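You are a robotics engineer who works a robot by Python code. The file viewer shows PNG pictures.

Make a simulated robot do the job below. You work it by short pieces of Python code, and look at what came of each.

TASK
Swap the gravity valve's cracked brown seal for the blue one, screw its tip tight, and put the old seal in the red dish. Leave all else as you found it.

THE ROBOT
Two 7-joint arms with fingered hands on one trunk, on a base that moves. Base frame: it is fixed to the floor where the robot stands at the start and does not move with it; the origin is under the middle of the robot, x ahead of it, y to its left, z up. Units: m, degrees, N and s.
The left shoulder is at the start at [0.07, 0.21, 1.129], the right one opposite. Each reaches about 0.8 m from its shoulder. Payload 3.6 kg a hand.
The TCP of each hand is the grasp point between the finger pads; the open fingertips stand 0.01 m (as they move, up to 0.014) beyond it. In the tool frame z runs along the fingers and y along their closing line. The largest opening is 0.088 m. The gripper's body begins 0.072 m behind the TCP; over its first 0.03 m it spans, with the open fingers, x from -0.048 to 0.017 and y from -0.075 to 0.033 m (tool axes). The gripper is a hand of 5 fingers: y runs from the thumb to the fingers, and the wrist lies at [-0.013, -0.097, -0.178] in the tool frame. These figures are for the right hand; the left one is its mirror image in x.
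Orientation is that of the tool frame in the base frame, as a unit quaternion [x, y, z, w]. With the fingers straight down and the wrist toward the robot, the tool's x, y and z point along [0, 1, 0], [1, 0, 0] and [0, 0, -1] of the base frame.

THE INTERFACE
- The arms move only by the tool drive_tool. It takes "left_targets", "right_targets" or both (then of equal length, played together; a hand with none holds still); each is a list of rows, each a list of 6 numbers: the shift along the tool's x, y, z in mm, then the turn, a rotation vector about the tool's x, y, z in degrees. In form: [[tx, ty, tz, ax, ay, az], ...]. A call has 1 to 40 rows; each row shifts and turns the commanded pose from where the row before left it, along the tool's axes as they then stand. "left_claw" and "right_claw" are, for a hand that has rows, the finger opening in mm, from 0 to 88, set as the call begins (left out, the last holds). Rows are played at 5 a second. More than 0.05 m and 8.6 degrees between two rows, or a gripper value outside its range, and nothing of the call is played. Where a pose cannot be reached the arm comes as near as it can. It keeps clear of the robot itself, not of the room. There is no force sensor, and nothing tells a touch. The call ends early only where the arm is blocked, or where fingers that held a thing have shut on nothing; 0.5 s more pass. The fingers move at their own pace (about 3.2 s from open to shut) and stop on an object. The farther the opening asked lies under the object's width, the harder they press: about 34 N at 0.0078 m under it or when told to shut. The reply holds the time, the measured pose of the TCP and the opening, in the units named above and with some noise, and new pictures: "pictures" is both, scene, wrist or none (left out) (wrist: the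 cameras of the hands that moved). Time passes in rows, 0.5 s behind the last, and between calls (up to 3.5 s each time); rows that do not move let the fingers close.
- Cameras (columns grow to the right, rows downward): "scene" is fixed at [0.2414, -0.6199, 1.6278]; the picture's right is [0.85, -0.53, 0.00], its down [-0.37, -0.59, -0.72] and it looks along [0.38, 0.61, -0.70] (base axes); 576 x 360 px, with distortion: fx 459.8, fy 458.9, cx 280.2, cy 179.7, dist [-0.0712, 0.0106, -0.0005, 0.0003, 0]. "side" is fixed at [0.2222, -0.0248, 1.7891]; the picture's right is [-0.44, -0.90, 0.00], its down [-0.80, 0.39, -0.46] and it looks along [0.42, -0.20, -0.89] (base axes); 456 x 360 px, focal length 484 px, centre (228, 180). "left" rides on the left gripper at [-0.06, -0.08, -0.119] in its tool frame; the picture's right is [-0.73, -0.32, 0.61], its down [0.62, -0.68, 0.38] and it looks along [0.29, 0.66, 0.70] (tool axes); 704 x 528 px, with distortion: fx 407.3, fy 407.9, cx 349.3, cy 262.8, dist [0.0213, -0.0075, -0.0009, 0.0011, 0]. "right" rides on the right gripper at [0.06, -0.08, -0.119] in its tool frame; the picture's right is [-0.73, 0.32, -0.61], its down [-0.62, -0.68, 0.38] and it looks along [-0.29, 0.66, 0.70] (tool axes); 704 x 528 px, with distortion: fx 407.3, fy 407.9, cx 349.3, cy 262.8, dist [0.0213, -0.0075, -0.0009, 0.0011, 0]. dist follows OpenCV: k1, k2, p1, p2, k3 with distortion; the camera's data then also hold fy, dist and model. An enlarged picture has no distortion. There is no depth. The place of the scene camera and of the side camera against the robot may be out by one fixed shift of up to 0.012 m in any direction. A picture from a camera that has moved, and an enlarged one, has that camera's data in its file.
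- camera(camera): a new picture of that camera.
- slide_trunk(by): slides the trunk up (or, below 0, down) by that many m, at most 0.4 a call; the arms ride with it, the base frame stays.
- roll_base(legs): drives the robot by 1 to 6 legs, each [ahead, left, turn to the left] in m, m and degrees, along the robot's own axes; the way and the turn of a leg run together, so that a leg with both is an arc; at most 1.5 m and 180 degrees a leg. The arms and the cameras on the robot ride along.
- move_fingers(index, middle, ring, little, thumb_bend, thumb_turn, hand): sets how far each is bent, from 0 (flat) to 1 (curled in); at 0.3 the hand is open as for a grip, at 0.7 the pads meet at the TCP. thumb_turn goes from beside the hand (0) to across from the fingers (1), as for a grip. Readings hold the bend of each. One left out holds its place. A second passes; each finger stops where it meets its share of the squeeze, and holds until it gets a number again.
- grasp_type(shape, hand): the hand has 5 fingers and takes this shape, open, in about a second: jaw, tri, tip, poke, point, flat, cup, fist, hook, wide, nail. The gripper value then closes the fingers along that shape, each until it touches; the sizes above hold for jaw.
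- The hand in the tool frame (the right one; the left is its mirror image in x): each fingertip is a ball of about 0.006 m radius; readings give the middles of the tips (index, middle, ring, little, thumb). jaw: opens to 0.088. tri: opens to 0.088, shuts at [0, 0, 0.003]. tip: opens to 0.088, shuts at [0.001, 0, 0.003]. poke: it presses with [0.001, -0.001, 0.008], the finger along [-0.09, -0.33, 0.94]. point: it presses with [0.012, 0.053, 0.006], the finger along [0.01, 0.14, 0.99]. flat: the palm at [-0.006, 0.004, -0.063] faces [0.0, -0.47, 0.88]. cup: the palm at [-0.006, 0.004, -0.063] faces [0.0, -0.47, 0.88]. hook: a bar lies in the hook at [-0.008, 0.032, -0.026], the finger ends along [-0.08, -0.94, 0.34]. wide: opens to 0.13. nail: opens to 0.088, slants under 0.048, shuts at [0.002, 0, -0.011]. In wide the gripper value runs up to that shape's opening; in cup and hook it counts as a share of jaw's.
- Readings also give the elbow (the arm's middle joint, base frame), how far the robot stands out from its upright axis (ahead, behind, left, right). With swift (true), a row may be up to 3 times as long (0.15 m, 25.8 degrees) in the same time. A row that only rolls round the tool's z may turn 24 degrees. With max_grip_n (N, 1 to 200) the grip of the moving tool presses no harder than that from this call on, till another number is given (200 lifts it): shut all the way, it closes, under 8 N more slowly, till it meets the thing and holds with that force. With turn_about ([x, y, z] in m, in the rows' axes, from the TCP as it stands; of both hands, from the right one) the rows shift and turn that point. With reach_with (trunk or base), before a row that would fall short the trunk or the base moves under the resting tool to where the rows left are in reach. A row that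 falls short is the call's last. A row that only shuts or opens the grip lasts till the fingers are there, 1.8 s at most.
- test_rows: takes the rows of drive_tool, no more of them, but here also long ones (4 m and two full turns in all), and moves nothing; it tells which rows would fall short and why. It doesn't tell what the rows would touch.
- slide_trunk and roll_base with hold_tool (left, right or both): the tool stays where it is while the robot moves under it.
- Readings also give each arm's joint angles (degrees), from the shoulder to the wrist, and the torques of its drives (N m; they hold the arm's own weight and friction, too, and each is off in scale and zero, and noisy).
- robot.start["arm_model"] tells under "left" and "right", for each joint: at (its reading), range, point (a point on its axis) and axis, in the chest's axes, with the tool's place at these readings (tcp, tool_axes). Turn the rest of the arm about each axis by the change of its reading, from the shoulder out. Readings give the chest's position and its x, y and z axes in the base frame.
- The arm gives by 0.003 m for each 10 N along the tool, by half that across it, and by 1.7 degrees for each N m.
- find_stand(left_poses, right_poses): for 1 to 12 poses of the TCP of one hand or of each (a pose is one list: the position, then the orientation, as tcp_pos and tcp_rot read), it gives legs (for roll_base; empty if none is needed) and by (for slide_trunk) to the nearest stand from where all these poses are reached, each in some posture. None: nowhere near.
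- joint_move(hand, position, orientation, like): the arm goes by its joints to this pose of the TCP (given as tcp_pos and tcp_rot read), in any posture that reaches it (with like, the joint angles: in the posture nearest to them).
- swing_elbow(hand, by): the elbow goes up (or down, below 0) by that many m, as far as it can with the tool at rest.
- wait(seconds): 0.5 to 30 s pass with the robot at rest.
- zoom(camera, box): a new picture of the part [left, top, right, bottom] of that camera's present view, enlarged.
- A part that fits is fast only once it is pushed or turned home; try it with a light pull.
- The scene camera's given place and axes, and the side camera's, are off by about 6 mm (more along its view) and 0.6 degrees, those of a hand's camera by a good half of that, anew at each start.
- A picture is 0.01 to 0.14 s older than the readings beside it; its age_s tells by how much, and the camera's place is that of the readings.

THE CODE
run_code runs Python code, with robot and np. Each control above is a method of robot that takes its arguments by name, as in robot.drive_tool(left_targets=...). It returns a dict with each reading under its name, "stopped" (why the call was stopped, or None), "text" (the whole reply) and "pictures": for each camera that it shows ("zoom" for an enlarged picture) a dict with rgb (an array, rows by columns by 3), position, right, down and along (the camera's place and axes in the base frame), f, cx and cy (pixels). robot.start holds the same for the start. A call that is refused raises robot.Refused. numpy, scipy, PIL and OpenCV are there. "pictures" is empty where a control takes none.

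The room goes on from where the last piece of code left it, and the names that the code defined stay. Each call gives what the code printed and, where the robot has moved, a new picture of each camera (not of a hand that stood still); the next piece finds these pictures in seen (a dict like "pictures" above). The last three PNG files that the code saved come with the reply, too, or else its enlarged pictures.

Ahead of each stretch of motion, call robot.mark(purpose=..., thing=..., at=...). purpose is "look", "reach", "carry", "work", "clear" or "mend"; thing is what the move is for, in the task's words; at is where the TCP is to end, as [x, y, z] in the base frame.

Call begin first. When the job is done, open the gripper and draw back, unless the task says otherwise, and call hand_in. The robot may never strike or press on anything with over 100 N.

Request:
begin()

```text
The code runs in /workdir/runs/start0.
time: 0.0
left_tcp_pos: [0.4115, -0.0083, 1.1734]
left_tcp_rot: [0.706, 0.708, 0.0, -0.001]
left_opening: 0.0877
left_shape: jaw
left_bend: [0.3, 0.3, 0.3, 0.3, 0.3, 0.97]
left_fingertips: [[-0.0047, 0.0496, 0.0013], [0.0089, 0.0487, 0.0039], [0.0231, 0.0507, 0.0004], [0.0355, 0.0483, -0.0162], [0.0012, -0.0496, 0.0013]]
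left_joint angles: [142.2, 21.1, -100.2, 110.9, 101.7, -80.8, 87.7]
left_joint torques: [8.54, 0.43, 4.61, -3.81, -0.5, 0.04, 0.02]
left_elbow: [0.2595, 0.2932, 1.3604]
right_tcp_pos: [0.3674, -0.3894, 1.1476]
right_tcp_rot: [0.707, 0.707, 0.0, -0.002]
right_opening: 0.0876
right_shape: jaw
right_bend: [0.3, 0.3, 0.3, 0.3, 0.3, 0.97]
right_fingertips: [[0.0057, 0.0488, 0.0027], [-0.0096, 0.0494, 0.0032], [-0.0225, 0.05, -0.0001], [-0.0348, 0.0481, -0.0173], [-0.0004, -0.0499, 0.0008]]
right_joint angles: [39.7, 122.5, -16.2, 122.5, 113.1, -63.3, 21.4]
right_joint torques: [1.71, 7.56, 4.87, -2.89, -0.11, 0.53, 0.02]
right_elbow: [-0.0056, -0.4736, 1.2697]
trunk travel left (down, up): [-0.665, 0.275]
robot x, y, heading: [0.0037, 0.0015, 0.0]
stands out: [0.475, 0.267, 0.351, 0.55]
chest position: [0.0015, -0.0017, 1.1284]
chest axes: [[1.0, 0.0, -0.0015], [0.0, 1.0, 0.0013], [0.0015, -0.0013, 1.0]]
at 0 s; pictures: scene, right, left, side
```

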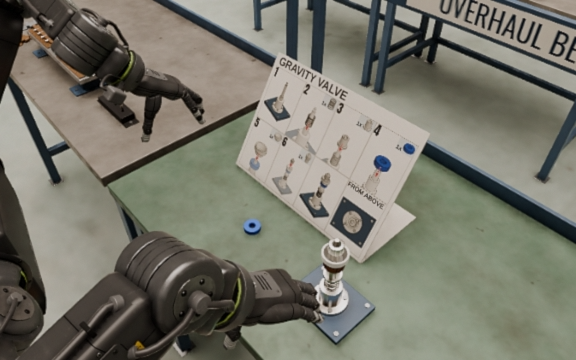

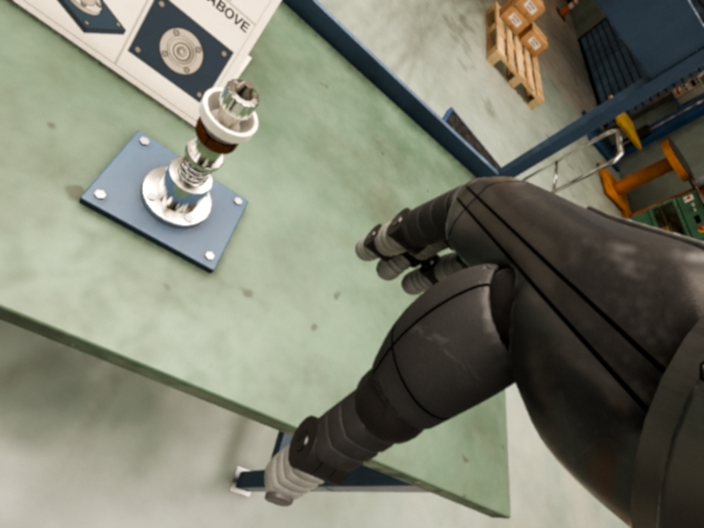

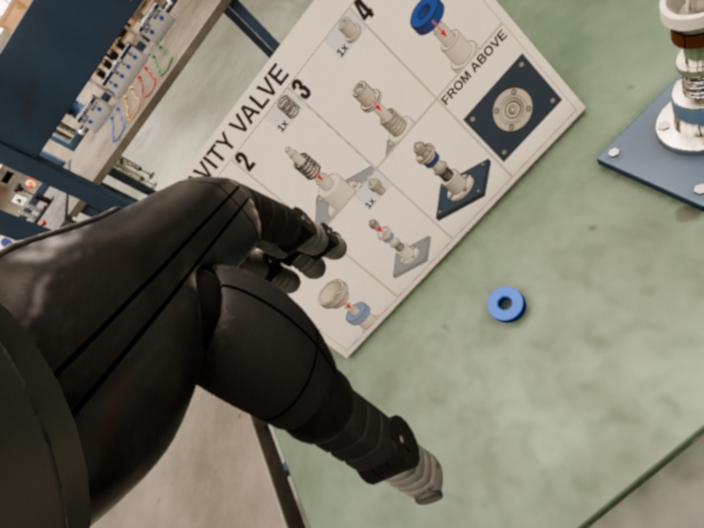

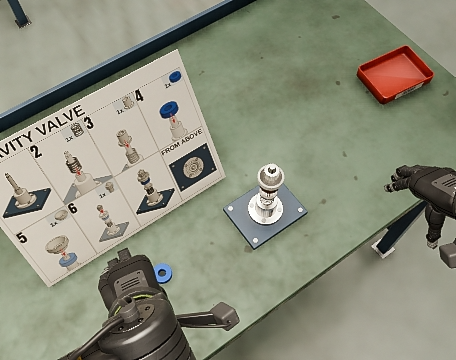

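```python
from PIL import Image
import json
print(robot.start.keys())
for k,v in robot.start['pictures'].items():
    print(k,{a:b for a,b in v.items() if a!='rgb'})
def Z(cam,box,name):
    r=robot.zoom(camera=cam,box=box)
    p=r['pictures']['zoom']
    Image.fromarray(p['rgb']).save(name)
    print(name,p['rgb'].shape,{a:b for a,b in p.items() if a!='rgb'})
    return p
z1=Z('scene',[230,45,440,265],'z1.png')
z2=Z('scene',[290,230,390,350],'z2.png')
z3=Z('right',[120,60,290,240],'z3.png')
```

```text
dict_keys(['stopped', 'text', 'time', 'left_tcp_pos', 'left_tcp_rot', 'left_opening', 'left_shape', 'left_bend', 'left_fingertips', 'left_joint angles', 'left_joint torques', 'left_elbow', 'right_tcp_pos', 'right_tcp_rot', 'right_opening', 'right_shape', 'right_bend', 'right_fingertips', 'right_joint angles', 'right_joint torques', 'right_elbow', 'trunk travel left (down, up)', 'robot x, y, heading', 'stands out', 'chest position', 'chest axes', 'pictures', 'arm_model'])
scene {'position': array([ 0.2414, -0.6199,  1.6278]), 'right': array([ 0.8482, -0.5296,  0.    ]), 'down': array([-0.3695, -0.5919, -0.7163]), 'along': array([ 0.3794,  0.6076, -0.6978]), 'f': 459.8, 'cx': 280.2, 'cy': 179.7, 'fy': 458.9, 'dist': array([-0.0712,  0.0106, -0.0005,  0.0003,  0.    ]), 'model': 'radial', 'age_s': 0.036}
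right {'position': array([ 0.2864, -0.3293,  1.269 ]), 'right': array([ 0.3226, -0.7265,  0.6068]), 'down': array([-0.6817, -0.623 , -0.3836]), 'along': array([ 0.6567, -0.2899, -0.6962]), 'f': 407.3, 'cx': 349.3, 'cy': 262.8, 'fy': 407.9, 'dist': array([ 0.0213, -0.0075, -0.0009,  0.0011,  0.    ]), 'model': 'radial', 'age_s': 0.024}
left {'position': array([ 0.3304, -0.066 ,  1.2926]), 'right': array([-0.3231, -0.7259, -0.6072]), 'down': array([-0.6816,  0.6236, -0.3826]), 'along': array([ 0.6564,  0.2903, -0.6963]), 'f': 407.3, 'cx': 349.3, 'cy': 262.8, 'fy': 407.9, 'dist': array([ 0.0213, -0.0075, -0.0009,  0.0011,  0.    ]), 'model': 'radial', 'age_s': 0.044}
side {'position': array([ 0.2222, -0.0248,  1.7891]), 'right': array([-0.4353, -0.9003,  0.    ]), 'down': array([-0.7972,  0.3854, -0.4647]), 'along': array([ 0.4184, -0.2023, -0.8855]), 'f': 483.6, 'cx': 228.0, 'cy': 180.0, 'age_s': 0.049}
z1.png (358, 576, 3) {'position': array([ 0.2414, -0.6199,  1.6278]), 'right': array([ 0.8482, -0.5296,  0.    ]), 'down': array([-0.3695, -0.5919, -0.7163]), 'along': array([ 0.3794,  0.6076, -0.6978]), 'f': 738.0, 'cx': 198.4, 'cy': 219.6, 'age_s': 0.036}
z2.png (358, 576, 3) {'position': array([ 0.2414, -0.6199,  1.6278]), 'right': array([ 0.8482, -0.5296,  0.    ]), 'down': array([-0.3695, -0.5919, -0.7163]), 'along': array([ 0.3794,  0.6076, -0.6978]), 'f': 1343.1, 'cx': 110.9, 'cy': -147.5, 'age_s': 0.036}
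z3.png (525, 704, 3) {'position': array([ 0.2864, -0.3293,  1.269 ]), 'right': array([ 0.3226, -0.7265,  0.6068]), 'down': array([-0.6817, -0.623 , -0.3836]), 'along': array([ 0.6567, -0.2899, -0.6962]), 'f': 1196.2, 'cx': 773.9, 'cy': 591.0, 'age_s': 0.024}
at 0 s; pictures: z1.png, z2.png, z3.png
```

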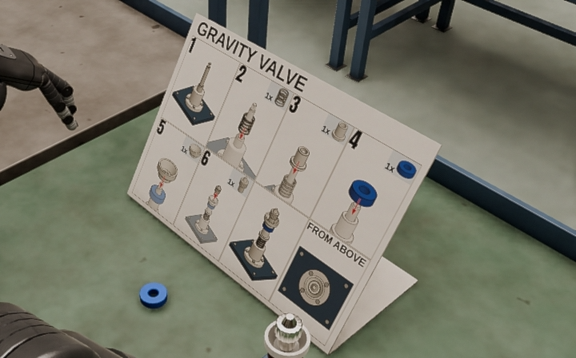

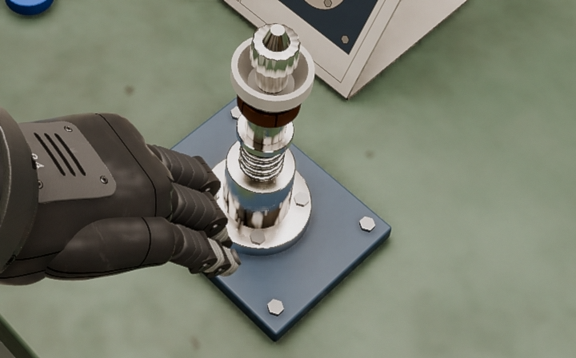

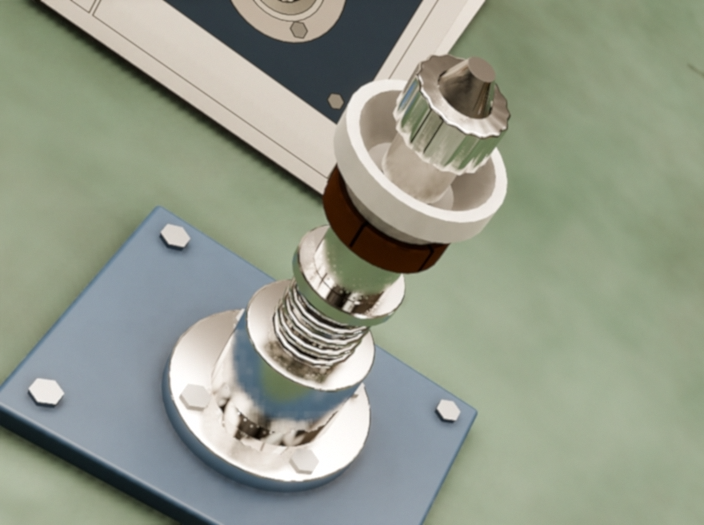

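```python
z1=Z('left',[290,140,510,350],'z1.png')
z2=Z('left',[240,0,500,210],'z2.png')
z3=Z('side',[0,130,190,290],'z3.png')
```

```text
z1.png (525, 704, 3) {'position': array([ 0.3304, -0.066 ,  1.2926]), 'right': array([-0.3231, -0.7259, -0.6072]), 'down': array([-0.6816,  0.6236, -0.3826]), 'along': array([ 0.6564,  0.2903, -0.6963]), 'f': 1021.0, 'cx': 225.7, 'cy': 306.5, 'age_s': 0.044}
z2.png (525, 704, 3) {'position': array([ 0.3304, -0.066 ,  1.2926]), 'right': array([-0.3231, -0.7259, -0.6072]), 'down': array([-0.6816,  0.6236, -0.3826]), 'along': array([ 0.6564,  0.2903, -0.6963]), 'f': 1029.7, 'cx': 300.2, 'cy': 657.3, 'age_s': 0.044}
z3.png (360, 456, 3) {'position': array([ 0.2222, -0.0248,  1.7891]), 'right': array([-0.4353, -0.9003,  0.    ]), 'down': array([-0.7972,  0.3854, -0.4647]), 'along': array([ 0.4184, -0.2023, -0.8855]), 'f': 1088.0, 'cx': 513.0, 'cy': 112.5, 'age_s': 0.049}
at 0 s; pictures: z1.png, z2.png, z3.png
```

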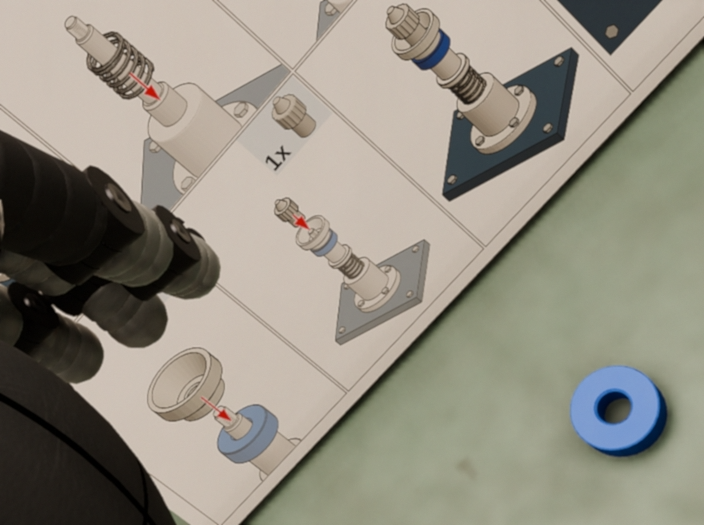

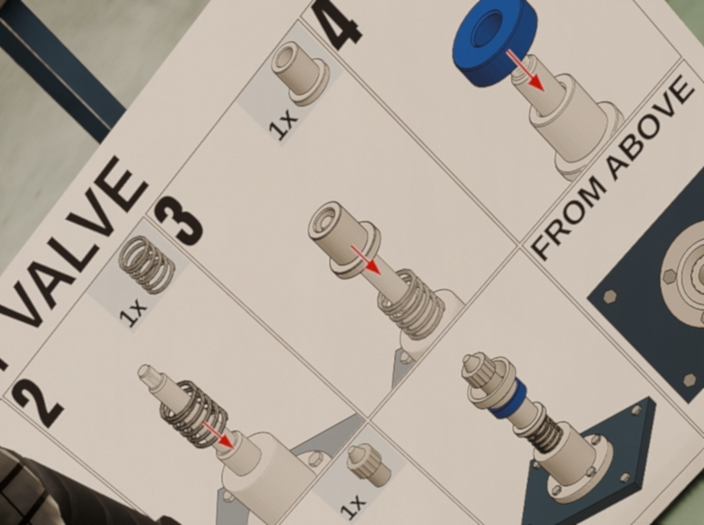

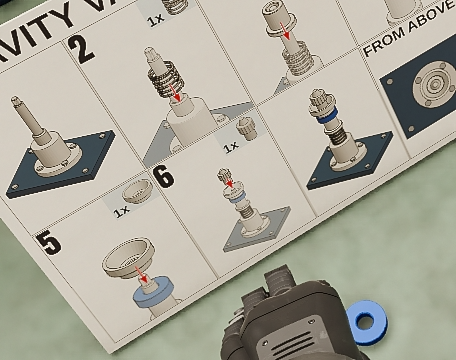

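```python
z4=Z('left',[305,260,395,340],'z1.png')
z5=Z('left',[345,165,445,285],'z2.png')
z6=Z('left',[400,130,500,225],'z3.png')
```

```text
z1.png (525, 704, 3) {'position': array([ 0.3304, -0.066 ,  1.2926]), 'right': array([-0.3231, -0.7259, -0.6072]), 'down': array([-0.6816,  0.6236, -0.3826]), 'along': array([ 0.6564,  0.2903, -0.6963]), 'f': 2676.0, 'cx': 347.7, 'cy': 18.5, 'age_s': 0.044}
z2.png (525, 704, 3) {'position': array([ 0.3304, -0.066 ,  1.2926]), 'right': array([-0.3231, -0.7259, -0.6072]), 'down': array([-0.6816,  0.6236, -0.3826]), 'along': array([ 0.6564,  0.2903, -0.6963]), 'f': 1785.8, 'cx': 152.0, 'cy': 427.5, 'age_s': 0.044}
z3.png (525, 704, 3) {'position': array([ 0.3304, -0.066 ,  1.2926]), 'right': array([-0.3231, -0.7259, -0.6072]), 'down': array([-0.6816,  0.6236, -0.3826]), 'along': array([ 0.6564,  0.2903, -0.6963]), 'f': 2259.4, 'cx': -204.3, 'cy': 733.0, 'age_s': 0.044}
at 0 s; pictures: z1.png, z2.png, z3.png
```

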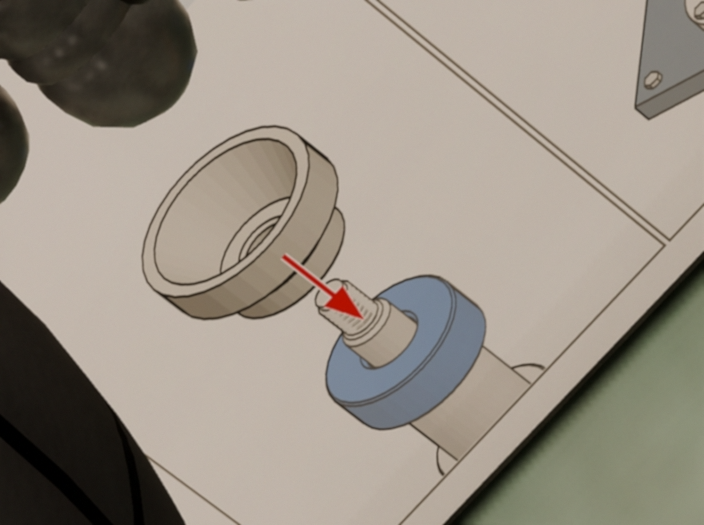

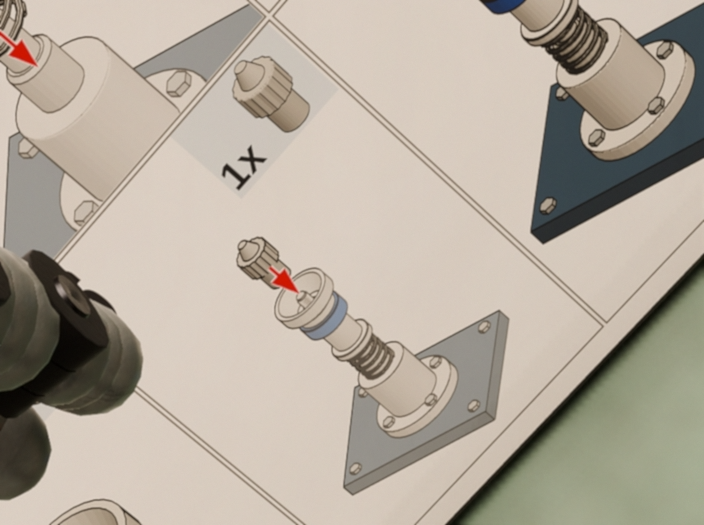

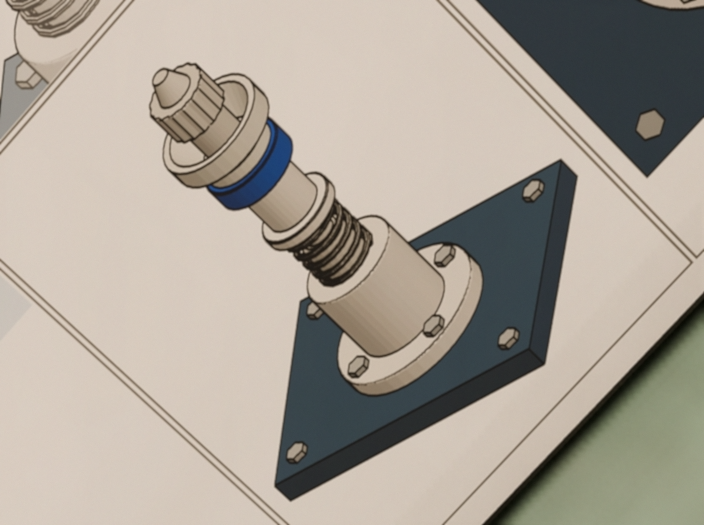

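```python
za=Z('scene',[310,232,360,282],'z1.png')
zb=Z('side',[245,155,295,205],'z2.png')
zc=Z('right',[185,72,275,162],'z3.png')
```

```text
z1.png (358, 576, 3) {'position': array([ 0.2414, -0.6199,  1.6278]), 'right': array([ 0.8482, -0.5296,  0.    ]), 'down': array([-0.3695, -0.5919, -0.7163]), 'along': array([ 0.3794,  0.6076, -0.6978]), 'f': 3256.4, 'cx': -101.9, 'cy': -371.9, 'age_s': 0.036}
z2.png (360, 456, 3) {'position': array([ 0.2222, -0.0248,  1.7891]), 'right': array([-0.4353, -0.9003,  0.    ]), 'down': array([-0.7972,  0.3854, -0.4647]), 'along': array([ 0.4184, -0.2023, -0.8855]), 'f': 3481.6, 'cx': -74.4, 'cy': 180.0, 'age_s': 0.049}
z3.png (525, 704, 3) {'position': array([ 0.2864, -0.3293,  1.269 ]), 'right': array([ 0.3226, -0.7265,  0.6068]), 'down': array([-0.6817, -0.623 , -0.3836]), 'along': array([ 0.6567, -0.2899, -0.6962]), 'f': 2394.6, 'cx': 1051.1, 'cy': 1113.7, 'age_s': 0.024}
at 0 s; pictures: z1.png, z2.png, z3.png
```

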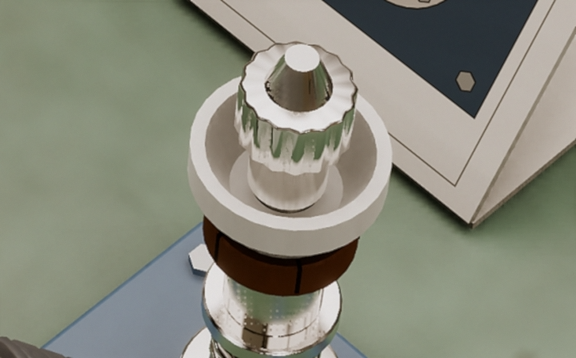

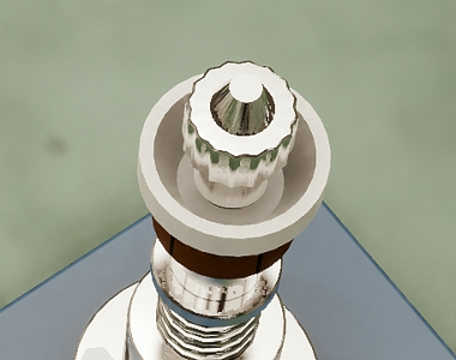

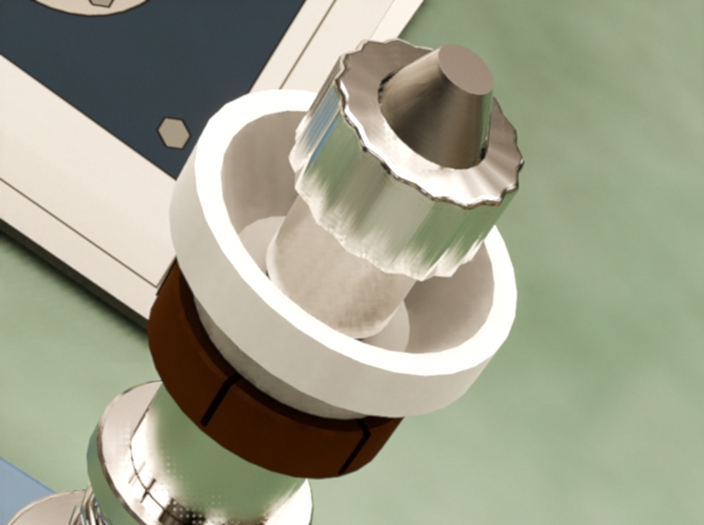

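```python
zd=Z('left',[584,0,704,220],'z1.png')
ze=Z('side',[215,155,315,255],'z2.png')
zf=Z('right',[70,110,260,280],'z3.png')
```

```text
z1.png (525, 704, 3) {'position': array([ 0.3304, -0.066 ,  1.2926]), 'right': array([-0.3231, -0.7259, -0.6072]), 'down': array([-0.6816,  0.6236, -0.3826]), 'along': array([ 0.6564,  0.2903, -0.6963]), 'f': 986.6, 'cx': -158.7, 'cy': 626.2, 'age_s': 0.044}
z2.png (360, 456, 3) {'position': array([ 0.2222, -0.0248,  1.7891]), 'right': array([-0.4353, -0.9003,  0.    ]), 'down': array([-0.7972,  0.3854, -0.4647]), 'along': array([ 0.4184, -0.2023, -0.8855]), 'f': 1740.8, 'cx': 94.8, 'cy': 90.0, 'age_s': 0.049}
z3.png (525, 704, 3) {'position': array([ 0.2864, -0.3293,  1.269 ]), 'right': array([ 0.3226, -0.7265,  0.6068]), 'down': array([-0.6817, -0.623 , -0.3836]), 'along': array([ 0.6567, -0.2899, -0.6962]), 'f': 1263.8, 'cx': 920.8, 'cy': 471.2, 'age_s': 0.024}
at 0 s; pictures: z1.png, z2.png, z3.png
```

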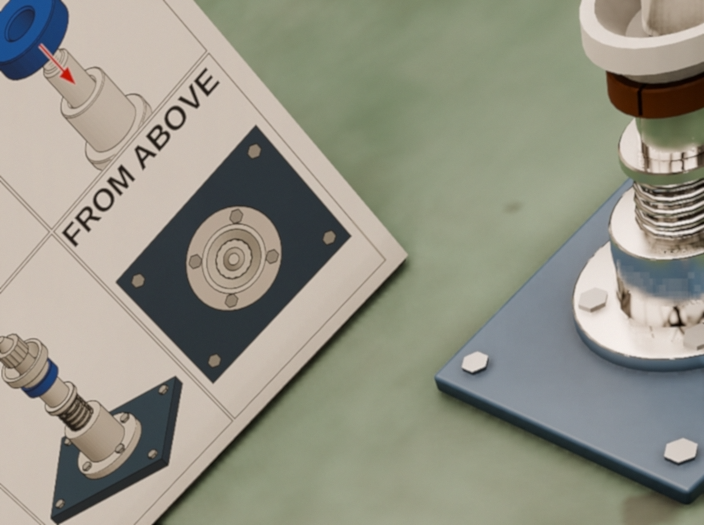

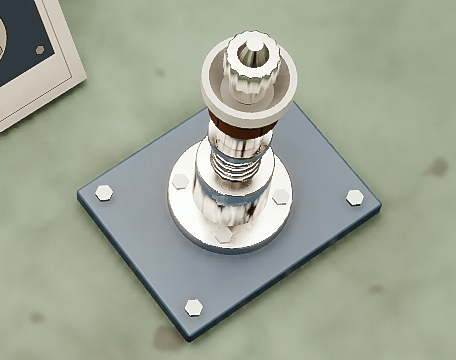

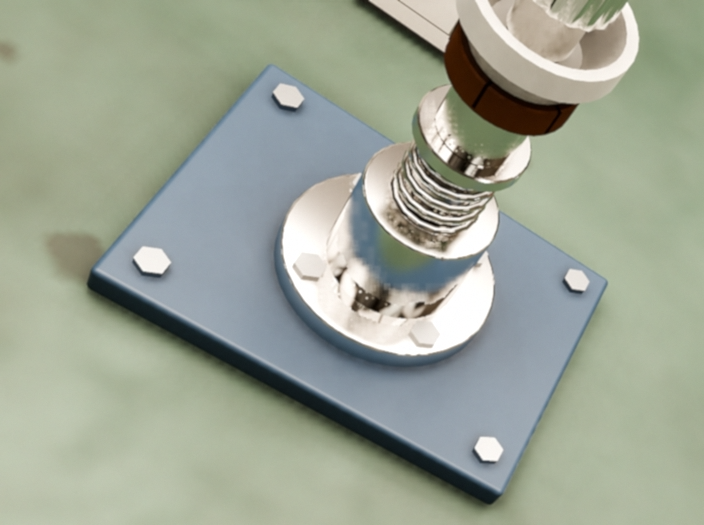

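```python
import cv2
from scipy.spatial.transform import Rotation as Rot
from scipy.optimize import least_squares
np.set_printoptions(precision=4,suppress=True,linewidth=150)
def camR(p): return np.array([p['right'],p['down'],p['along']])
def ray(p,uv):
    fy=p.get('fy',p['f'])
    if 'dist' in p and p['dist'] is not None:
        K=np.array([[p['f'],0,p['cx']],[0,fy,p['cy']],[0,0,1]])
        x,y=cv2.undistortPoints(np.array([[uv]],float),K,np.array(p['dist']))[0,0]
    else:
        x=(uv[0]-p['cx'])/p['f'];y=(uv[1]-p['cy'])/fy
    d=camR(p).T@np.array([x,y,1]);return np.array(p['position']),d/np.linalg.norm(d)
def proj(p,X):
    X=np.atleast_2d(X);c=(X-p['position'])@camR(p).T
    fy=p.get('fy',p['f'])
    x=c[:,0]/c[:,2];y=c[:,1]/c[:,2]
    if 'dist' in p and p['dist'] is not None:
        k1,k2,p1,p2,k3=p['dist'];r2=x*x+y*y;s=1+k1*r2+k2*r2**2+k3*r2**3
        x,y=x*s+2*p1*x*y+p2*(r2+2*x*x),y*s+p1*(r2+2*y*y)+2*p2*x*y
    return np.stack([x*p['f']+p['cx'],y*fy+p['cy']],1)
def tri(obs):
    A=np.zeros((3,3));b=np.zeros(3)
    rs=[ray(p,uv) for p,uv in obs]
    for o,d in rs:
        M=np.eye(3)-np.outer(d,d);A+=M;b+=M@o
    X=np.linalg.solve(A,b)
    return X,[round(1000*np.linalg.norm(np.cross(X-o,d)),1) for o,d in rs]
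def onz(p,uv,z):
    o,d=ray(p,uv);return o+d*(z-o[2])/d[2]
print('tip',tri([(za,(302,57)),(zb,(246,87)),(zc,(465,68))]))
print('NL',tri([(ze,(193,307)),(zf,(152,260)),(zd,(681,450))]),tri([(zf,(152,260)),(zd,(681,450))]))
print('FL',tri([(ze,(104,192)),(zf,(288,95)),(zd,(475,361))]),tri([(zf,(288,95)),(zd,(475,361))]))
print('NR',tri([(ze,(355,197)),(zf,(488,448))]))
zg=Z('scene',[290,240,390,350],'z1.png')
zh=Z('left',[476,275,536,335],'z2.png')
zi=Z('scene',[227,202,277,252],'z3.png')
print(json.dumps(robot.start['arm_model'],default=lambda o:np.array(o).tolist()))
```

```text
tip (array([ 0.5624, -0.278 ,  1.0498]), [np.float64(3.5), np.float64(3.1), np.float64(4.5)])
NL (array([ 0.5125, -0.2264,  0.8721]), [np.float64(4.4), np.float64(2.1), np.float64(2.5)]) (array([ 0.5152, -0.2275,  0.871 ]), [np.float64(0.4), np.float64(0.4)])
FL (array([ 0.5965, -0.2119,  0.8739]), [np.float64(4.0), np.float64(2.1), np.float64(2.6)]) (array([ 0.6004, -0.2129,  0.8714]), [np.float64(0.6), np.float64(0.6)])
NR (array([ 0.5291, -0.3404,  0.8749]), [np.float64(3.1), np.float64(3.1)])
z1.png (358, 576, 3) {'position': array([ 0.2414, -0.6199,  1.6278]), 'right': array([ 0.8482, -0.5296,  0.    ]), 'down': array([-0.3695, -0.5919, -0.7163]), 'along': array([ 0.3794,  0.6076, -0.6978]), 'f': 1463.0, 'cx': 95.2, 'cy': -192.6, 'age_s': 0.036}
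z2.png (525, 704, 3) {'position': array([ 0.3304, -0.066 ,  1.2926]), 'right': array([-0.3231, -0.7259, -0.6072]), 'down': array([-0.6816,  0.6236, -0.3826]), 'along': array([ 0.6564,  0.2903, -0.6963]), 'f': 3578.9, 'cx': -1018.4, 'cy': -107.5, 'age_s': 0.044}
z3.png (358, 576, 3) {'position': array([ 0.2414, -0.6199,  1.6278]), 'right': array([ 0.8482, -0.5296,  0.    ]), 'down': array([-0.3695, -0.5919, -0.7163]), 'along': array([ 0.3794,  0.6076, -0.6978]), 'f': 3273.0, 'cx': 489.1, 'cy': -159.1, 'age_s': 0.036}
{"left": {"at": [142.24, 21.06, -100.18, 110.94, 101.74, -80.81, 87.73], "range": [[-66.0, 170.0], [-23.0, 147.0], [-147.0, 147.0], [2.0, 144.0], [-164.0, 164.0], [-81.0, 81.0], [-172.0, 172.0]], "point": [[0.0683, 0.1438, 0.0001], [0.0683, 0.2117, 0.0], [0.1208, 0.2449, 0.0679], [0.2536, 0.2955, 0.2315], [0.2848, 0.2038, 0.2438], [0.3103, 0.0085, 0.2236], [0.3435, 0.0085, 0.1797]], "axis": [[0.0, -1.0, 0.0013], [-0.7915, 0.0008, 0.6112], [-0.5704, -0.3602, -0.7382], [0.7402, 0.1641, -0.652], [-0.1287, 0.9864, 0.1021], [-0.7967, -0.0415, -0.6029], [-0.6035, 0.0006, 0.7974]], "slides": [false, false, false, false, false, false, false], "tcp": [0.4076, -0.0043, 0.046], "tool_axes": [[-0.0011, 1.0, -0.0016], [1.0, 0.0011, 0.0021], [0.0021, -0.0016, -1.0]]}, "right": {"at": [39.71, 122.52, -16.19, 122.48, 113.11, -63.34, 21.42], "range": [[-66.0, 170.0], [-23.0, 147.0], [-147.0, 147.0], [2.0, 144.0], [-164.0, 164.0], [-81.0, 81.0], [-172.0, 172.0]], "point": [[0.0683, -0.1409, 0.0004], [0.0683, -0.2088, 0.0005], [0.0366, -0.2864, 0.0386], [-0.0114, -0.4717, 0.1402], [0.0811, -0.4643, 0.1706], [0.2661, -0.3996, 0.1991], [0.2993, -0.3997, 0.1552]], "axis": [[0.0, -1.0, 0.0013], [-0.7683, -0.0008, -0.6401], [-0.3441, -0.8427, 0.4141], [-0.304, 0.5173, 0.8], [0.9342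, 0.3266, 0.1439], [0.2912, -0.9306, 0.2218], [0.6035, -0.0013, -0.7974]], "slides": [false, false, false, false, false, false, false], "tcp": [0.3633, -0.3873, 0.0214], "tool_axes": [[0.0, 1.0, -0.0016], [1.0, 0.0, 0.0021], [0.0021, -0.0016, -1.0]]}}
at 0 s; pictures: z1.png, z2.png, z3.png
```

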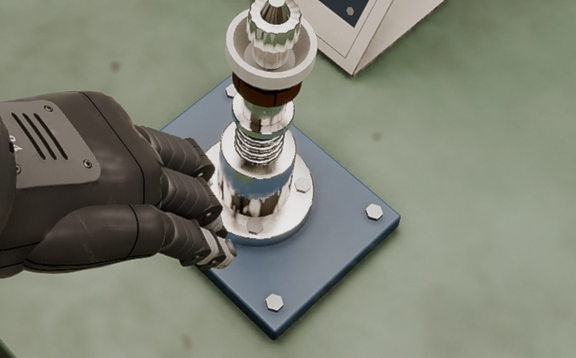

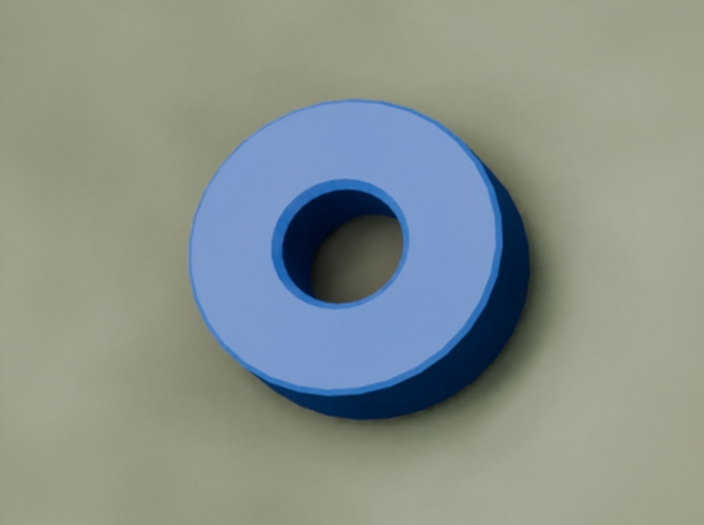

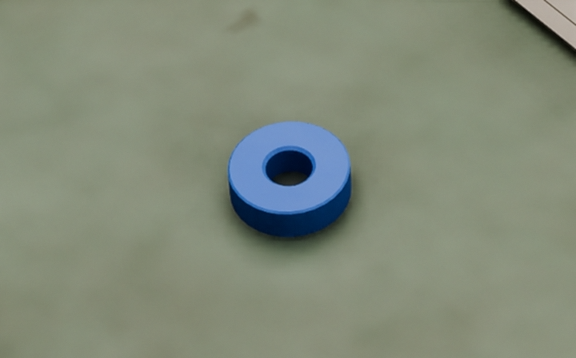

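```python
zj=Z('side',[345,30,445,115],'z1.png')
zk=Z('side',[140,250,190,295],'z2.png')
zl=Z('side',[0,160,60,225],'z3.png')
```

```text
z1.png (360, 456, 3) {'position': array([ 0.2222, -0.0248,  1.7891]), 'right': array([-0.4353, -0.9003,  0.    ]), 'down': array([-0.7972,  0.3854, -0.4647]), 'along': array([ 0.4184, -0.2023, -0.8855]), 'f': 2048.0, 'cx': -479.3, 'cy': 635.3, 'age_s': 0.049}
z2.png (360, 456, 3) {'position': array([ 0.2222, -0.0248,  1.7891]), 'right': array([-0.4353, -0.9003,  0.    ]), 'down': array([-0.7972,  0.3854, -0.4647]), 'along': array([ 0.4184, -0.2023, -0.8855]), 'f': 3868.4, 'cx': 732.0, 'cy': -560.0, 'age_s': 0.049}
z3.png (360, 456, 3) {'position': array([ 0.2222, -0.0248,  1.7891]), 'right': array([-0.4353, -0.9003,  0.    ]), 'down': array([-0.7972,  0.3854, -0.4647]), 'along': array([ 0.4184, -0.2023, -0.8855]), 'f': 2678.1, 'cx': 1262.8, 'cy': 110.8, 'age_s': 0.049}
at 0 s; pictures: z1.png, z2.png, z3.png
```

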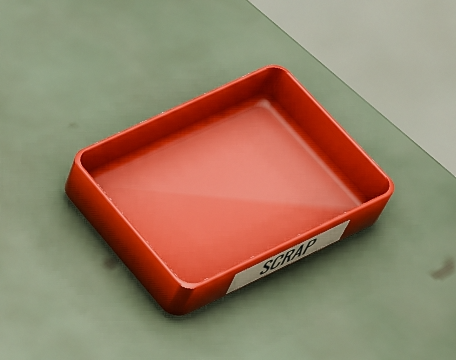

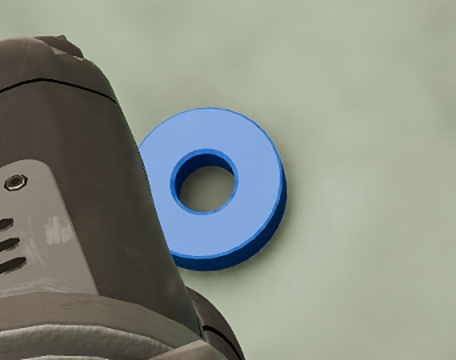

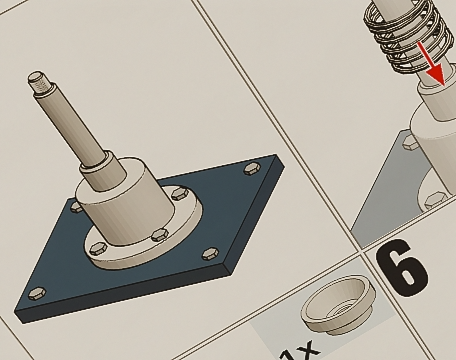

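```python
S0=robot.start['pictures']
obs=[
('tip','scene',za,(302,57)),('tip','side',zb,(246,87)),('tip','right',zc,(465,68)),
('NL','side',ze,(193.5,307)),('NL','right',zf,(152,260)),('NL','left',zd,(681,450)),
('FL','side',ze,(104,192)),('FL','right',zf,(288,95)),('FL','left',zd,(475,361)),
('NR','side',ze,(355,197)),('NR','right',zf,(488.5,448)),('NR','scene',zg,(274,301)),
('FR','right',zf,(576,279)),('FR','scene',zg,(374,211)),
('seal','left',zh,(341,243)),('seal','scene',zi,(290,166)),('seal','side',zk,(205,181)),
('bb','scene',za,(465,81)),('bb','right',zc,(173.5,133)),('bb','left',zd,(329,237.5)),('bb','side',ze,(39.5,49.5)),
]
names=['tip','NL','FL','NR','FR','seal','bb'];cams=['scene','side','right','left']
def corr(p,c):
    q=dict(p);R=Rot.from_rotvec(c[3:]).as_matrix()
    q['position']=np.array(p['position'])+c[:3]
    for k in('right','down','along'):q[k]=R@np.array(p[k])
    return q
X0=np.array([tri([(p,uv) for n,c,p,uv in obs if n==m])[0] for m in names])
def res(v):
    C=v[:24].reshape(4,6);X=v[24:].reshape(-1,3);r=[]
    for n,c,p,uv in obs:
        r+=list((proj(corr(p,C[cams.index(c)]),X[names.index(n)])[0]-uv)/1.0)
    for i,c in enumerate(cams):
        s=1 if i<2 else .55
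        r+=list(C[i,:3]/(.004*s))+list(C[i,3:]/np.radians(.4*s))
    r+=list((X[1:5,2]-X[1:5,2].mean())/.0002)
    r+=list((X[1:5,:2].mean(0)-X[0,:2])/.0003)
    return np.array(r)
sol=least_squares(res,np.r_[np.zeros(24),X0.ravel()])
C0=dict(zip(cams,sol.x[:24].reshape(4,6)));P=dict(zip(names,sol.x[24:].reshape(-1,3)))
print(sol.cost);print(C0);print(P)
cov=np.linalg.inv(sol.jac.T@sol.jac);print(np.sqrt(np.diag(cov))[24:].reshape(-1,3))
def circ(c,r,n=90):
    t=np.linspace(0,2*np.pi,n);return np.array(c)+r*np.stack([np.cos(t),np.sin(t),0*t],1)
def fitring(p,pts,xy):
    # ring on the vertical axis at xy: returns z,r
    def f(v):
        return [np.linalg.norm(onz(p,uv,v[0])[:2]-xy)-v[1] for uv in pts]
    s=least_squares(f,[1.0,.02]);return s.x,np.round(np.array(s.fun)*1000,2)
pc=corr(zc,C0['right']);xy=P['tip'][:2]
print('knurl top',fitring(pc,[(340,80),(360,43),(400,39),(522,160),(500,203),(440,200),(385,165),(350,118)],xy))
print('knurl bot',fitring(pc,[(290,160),(300,195),(335,238),(385,272),(420,279),(455,272)],xy))
print('cup top outer',fitring(pc,[(196,165),(230,100),(280,90),(225,255),(300,330),(420,376),(490,355),(517,295)],xy))
print('cup band bottom',fitring(pc,[(170,225),(195,292),(250,360),(330,405),(400,416),(450,403)],xy))
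print('seal bottom',fitring(pc,[(149,335),(170,395),(205,430),(260,465),(330,478),(370,463)],xy))
print('seal top',fitring(pc,[(237,373),(367,425),(180,305)],xy))
```

```text
11.958252412785226
{'scene': array([-0.0033, -0.0038,  0.009 ,  0.0084, -0.003 ,  0.0006]), 'side': array([ 0.006 , -0.0034, -0.0046, -0.0014,  0.0008,  0.0018]), 'right': array([-0.    ,  0.0031, -0.0012, -0.001 , -0.0014,  0.0015]), 'left': array([-0.0008, -0.0009, -0.0001, -0.001 ,  0.0029, -0.0006])}
{'tip': array([ 0.5621, -0.2756,  1.055 ]), 'NL': array([ 0.5105, -0.2264,  0.878 ]), 'FL': array([ 0.5943, -0.212 ,  0.878 ]), 'NR': array([ 0.5302, -0.3392,  0.878 ]), 'FR': array([ 0.6137, -0.3247,  0.878 ]), 'seal': array([ 0.5319, -0.0345,  0.8715]), 'bb': array([ 0.6837, -0.2135,  0.8985])}
[[0.0022 0.0017 0.0024]
 [0.0021 0.0017 0.0034]
 [0.0024 0.0018 0.0034]
 [0.0022 0.0018 0.0034]
 [0.0025 0.0019 0.0034]
 [0.0024 0.0021 0.0041]
 [0.0029 0.0019 0.0035]]
knurl top (array([1.0447, 0.0132]), array([-0.47, -0.13,  0.04,  0.12,  0.5 ,  0.39, -0.  , -0.45]))
knurl bot (array([0.9866, 0.0406]), array([ 5.25, -1.08, -5.8 , -5.  , -0.37,  7.01]))
cup top outer (array([1.0216, 0.0237]), array([-0.33,  0.09, -0.24, -0.08, -0.02,  0.25,  0.05,  0.28]))
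cup band bottom (array([1.0113, 0.0234]), array([-0.14, -0.46,  0.25,  0.13,  0.  ,  0.23]))
seal bottom (array([0.9893, 0.019 ]), array([-0.39,  0.17, -0.2 ,  0.05,  0.24,  0.13]))
seal top (array([1.0048, 0.0209]), array([-0.05, -0.43,  0.48]))
at 0 s; pictures: none, as the robot has not moved
```

```python
def overlay(p,rings,name,scale=1,pts=None):
    im=cv2.resize(p['rgb'].copy(),None,fx=scale,fy=scale,interpolation=cv2.INTER_CUBIC)
    cols=[(255,0,0),(0,200,0),(0,0,255),(255,0,255),(0,200,200),(255,140,0)]
    for i,r in enumerate(rings):
        uv=proj(p,r)*scale
        for q in uv: cv2.circle(im,(int(round(q[0])),int(round(q[1]))),1,cols[i%6],-1)
    if pts is not None:
        for q in proj(p,np.array(pts))*scale: cv2.drawMarker(im,(int(round(q[0])),int(round(q[1]))),(255,255,0),cv2.MARKER_CROSS,10,1)
    Image.fromarray(im).save(name)
def vr(z,r,xy_=None):
    xy_=xy if xy_ is None else xy_
    return circ([xy_[0],xy_[1],z],r)
model=[(1.055,.0035),(1.0447,.0132),(1.0287,.0132),(1.0216,.0235),(1.0113,.0235),(1.0013,.019),(.9893,.019),(1.0087,.009),(1.0087,.0135)]
overlay(pc,[vr(*m) for m in model],'z1.png',1.5)
overlay(corr(za,C0['scene']),[vr(*m) for m in model],'z2.png',2)
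ph=corr(zh,C0['left'])
overlay(ph,[circ(P['seal'],.019),circ(P['seal']-[0,0,.012],.019),circ(P['seal'],.0075),circ(P['seal']-[0,0,.012],.0075)],'z3.png',1.5)
pj=corr(zj,C0['side'])
for uv in [(76,152),(280,64),(397,188),(186,288)]: print(onz(pj,uv,.89))
for uv in [(66,192),(180,316)]: print(onz(pj,uv,.86))
ps=corr(S0['side'],C0['side'])
for uv in [(50,287),(226,177),(207,360),(420,201),(368,3),(456,86)]: print(uv,onz(ps,uv,.86))
psc=corr(S0['scene'],C0['scene'])
print('board top right',tri([(ps,(177,49)),(psc,(430,132))]))
```

```text
[ 0.7921 -0.6483  0.89  ]
[ 0.7966 -0.7907  0.89  ]
[ 0.6927 -0.7957  0.89  ]
[ 0.6859 -0.6501  0.89  ]
[ 0.7884 -0.6477  0.86  ]
[ 0.6866 -0.657   0.86  ]
(50, 287) [0.6031 0.1715 0.86  ]
(226, 177) [ 0.6731 -0.2392  0.86  ]
(207, 360) [ 0.3502 -0.0466  0.86  ]
(420, 201) [ 0.4439 -0.5838  0.86  ]
(368, 3) [ 0.9842 -0.8091  0.86  ]
(456, 86) [ 0.6573 -0.8453  0.86  ]
board top right (array([ 0.8141, -0.2106,  1.129 ]), [np.float64(0.6), np.float64(0.6)])
at 0 s; pictures: z1.png, z2.png, z3.png
```

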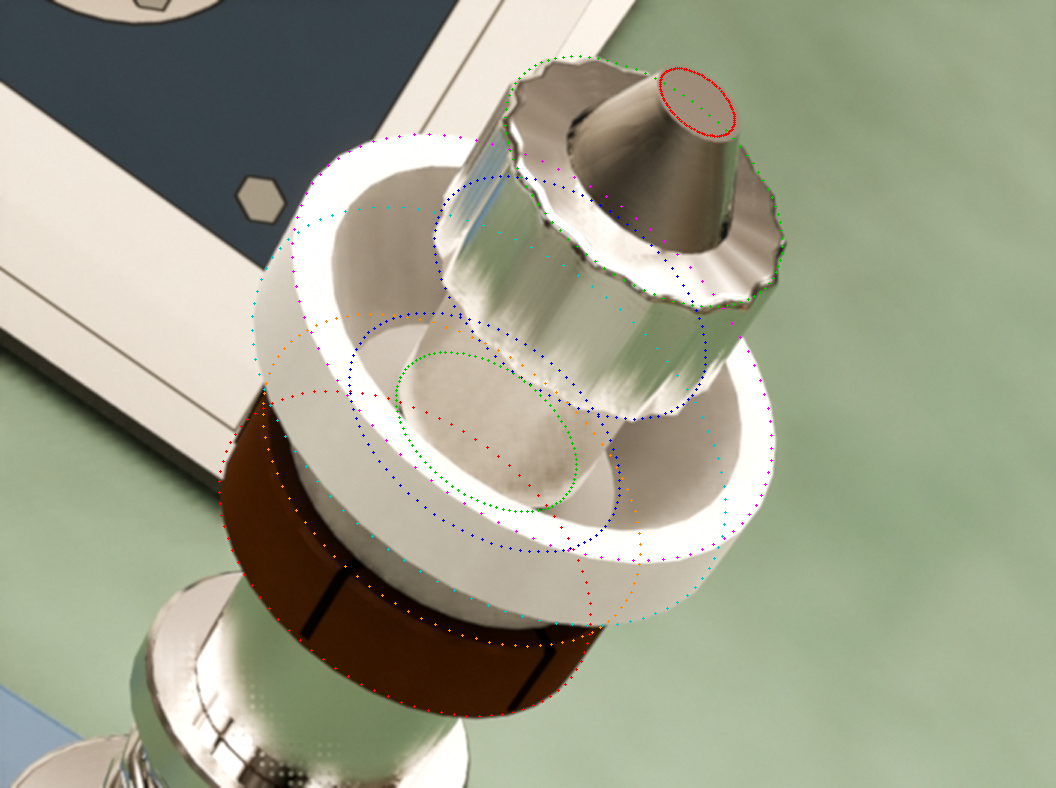

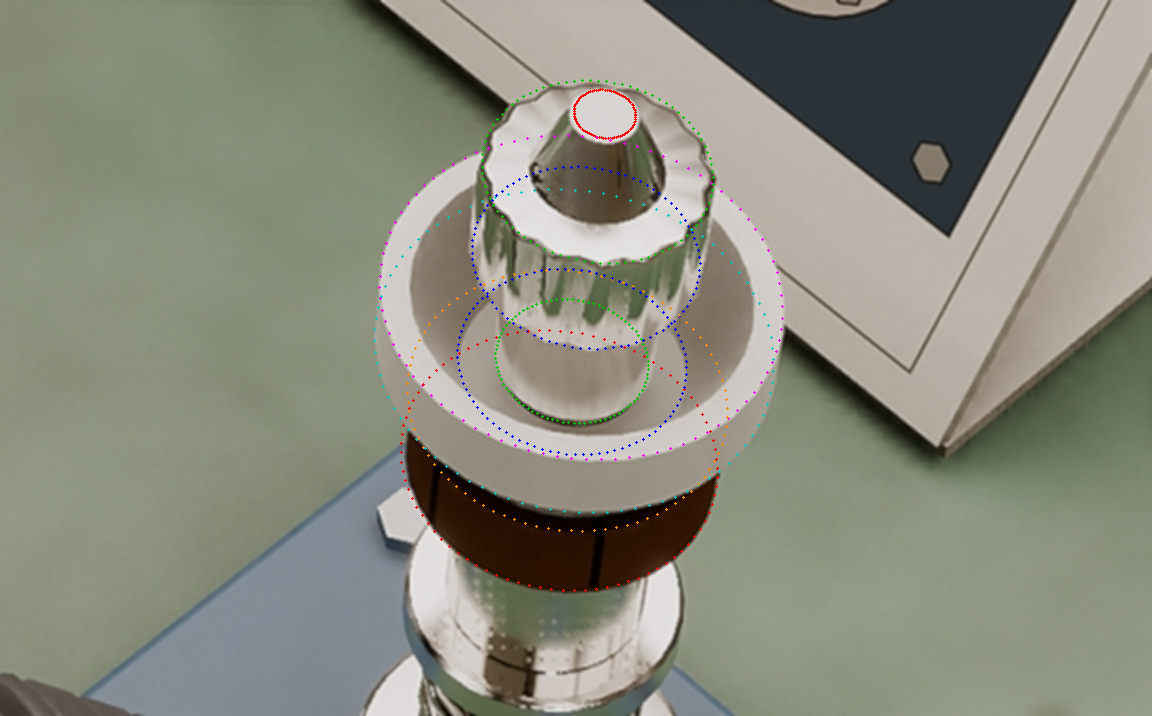

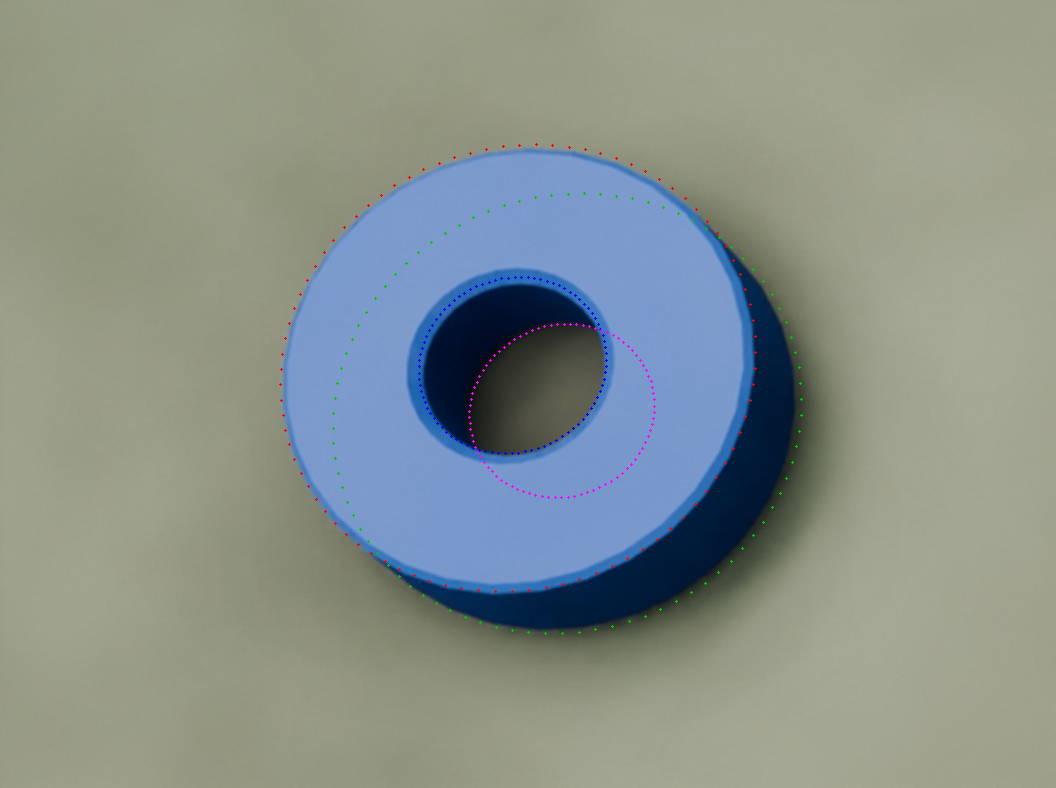

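```python
AM=robot.start['arm_model']
R0=np.array([[0,1,0],[1,0,0],[0,0,-1.]])
def Ry(psi,tilt=0): return Rot.from_euler('z',psi,degrees=True).as_matrix()@Rot.from_euler('y',-tilt,degrees=True).as_matrix()@R0
def rod(a,t):
    K=np.array([[0,-a[2],a[1]],[a[2],0,-a[0]],[-a[1],a[0],0]]);return np.eye(3)+np.sin(t)*K+(1-np.cos(t))*K@K
AMn={h:{k:np.array(v,float) for k,v in AM[h].items()} for h in('left','right')}
for h in AMn: AMn[h]['axis']/=np.linalg.norm(AMn[h]['axis'],axis=1)[:,None]
def fk(h,q,jac=False):
    m=AMn[h];R=np.eye(3);t=np.zeros(3);ax=[];pt=[]
    for i in range(7):
        ax.append(R@m['axis'][i]);pt.append(R@m['point'][i]+t)
        Ri=rod(m['axis'][i],np.radians(q[i]-m['at'][i]));ti=m['point'][i]-Ri@m['point'][i]
        t=R@ti+t;R=R@Ri
    p=R@m['tcp']+t;Rt=R@m['tool_axes'].T
    if jac:
        ax=np.array(ax);pt=np.array(pt)
        return p,Rt,np.vstack([np.cross(ax,p-pt).T,ax.T]),pt
    return p,Rt
def ik(h,p,R,q0,marg=4,it=120):
    q=np.array(q0,float);lo=AMn[h]['range'][:,0]+marg;hi=AMn[h]['range'][:,1]-marg
    lo[3]=15
    q=np.clip(q,lo,hi)
    for _ in range(it):
        pp,RR,J,pt=fk(h,q,True)
        e=np.r_[p-pp,.2*Rot.from_matrix(R@RR.T).as_rotvec()];J=J*np.array([1,1,1,.2,.2,.2])[:,None]
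        if np.linalg.norm(e)<3e-4: return q,True
        free=np.ones(7,bool)
        for k in range(3):
            Jf=J*free;dq=np.degrees(Jf.T@np.linalg.solve(Jf@Jf.T+1e-4*np.eye(6),e))
            bad=((q<=lo+1e-6)&(dq<0))|((q>=hi-1e-6)&(dq>0))
            if not bad.any():break
            free&=~bad
        dq*=min(1,12/max(np.abs(dq).max(),1e-9));q=np.clip(q+dq,lo,hi)
    return q,False
def yawrange(h,P_,chest,psi0,q0):
    q,ok=ik(h,P_-chest,Ry(psi0),q0,it=400)
    if not ok: return None
    out=[]
    for s in(-1,1):
        qq=q;psi=psi0
        while abs(psi-psi0)<300:
            q2,ok=ik(h,P_-chest,Ry(psi+10*s),qq,it=40)
            if not ok or np.abs(q2-qq).max()>35:break
            qq=q2;psi+=10*s
        out.append(psi)
    return out
V=np.array([.5621,-.2756,1.04])
for bx,by in [(0,0),(0.03,-.2),(0.05,-.28),(0.1,-.28)]:
  for dz in(0,.1,.2,.27):
    ch=np.array([bx,by,1.128+dz])
    print(bx,by,dz,'L',yawrange('left',V,ch,-40,AM['left']['at']),'R',yawrange('right',V,ch,30,AM['right']['at']),
      'Rseal',yawrange('right',np.array([.532,-.0345,.87]),ch,40,AM['right']['at']),'dish',[ik('right',np.array([.73,-.70,.885])-ch,Ry(-20,t),AM['right']['at'],it=300)[1] for t in(0,15,30)])
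def pose(p,psi,tilt=0): return list(map(float,p))+list(map(float,Rot.from_matrix(Ry(psi,tilt)).as_quat()))
print(robot.find_stand(left_poses=[pose(V,-120),pose(V,-40),pose(V,30)],right_poses=[pose([.562,-.276,1.0],30),pose([.532,-.0345,.87],30),pose([.74,-.72,.88],-10)])['text'])
```

```text
0 0 0 L None R [-50, 80] Rseal None dish [False, False, False]
0 0 0.1 L None R [-50, 70] Rseal None dish [False, False, False]
0 0 0.2 L None R [30, 30] Rseal None dish [False, False, False]
0 0 0.27 L None R [-100, 100] Rseal None dish [False, False, False]
0.03 -0.2 0 L [-110, 40] R [20, 70] Rseal None dish [False, False, False]
0.03 -0.2 0.1 L [-120, 40] R None Rseal None dish [False, False, True]
0.03 -0.2 0.2 L [-130, 40] R None Rseal None dish [False, False, False]
0.03 -0.2 0.27 L [-50, 40] R None Rseal None dish [False, False, False]
0.05 -0.28 0 L [-120, 60] R None Rseal None dish [False, False, False]
0.05 -0.28 0.1 L [-130, 70] R None Rseal None dish [False, False, True]
0.05 -0.28 0.2 L [-140, 70] R None Rseal None dish [False, True, True]
0.05 -0.28 0.27 L [-60, 70] R None Rseal None dish [False, False, False]
0.1 -0.28 0 L [-130, 70] R None Rseal None dish [True, True, True]
0.1 -0.28 0.1 L [-150, 80] R None Rseal None dish [False, False, True]
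0.1 -0.28 0.2 L [-60, 80] R None Rseal None dish [False, True, True]
0.1 -0.28 0.27 L [-70, 80] R None Rseal None dish [False, True, True]
legs: [[0.225, -0.3, 0.0]]
by: 0.0
at 0 s; pictures: scene, side
```

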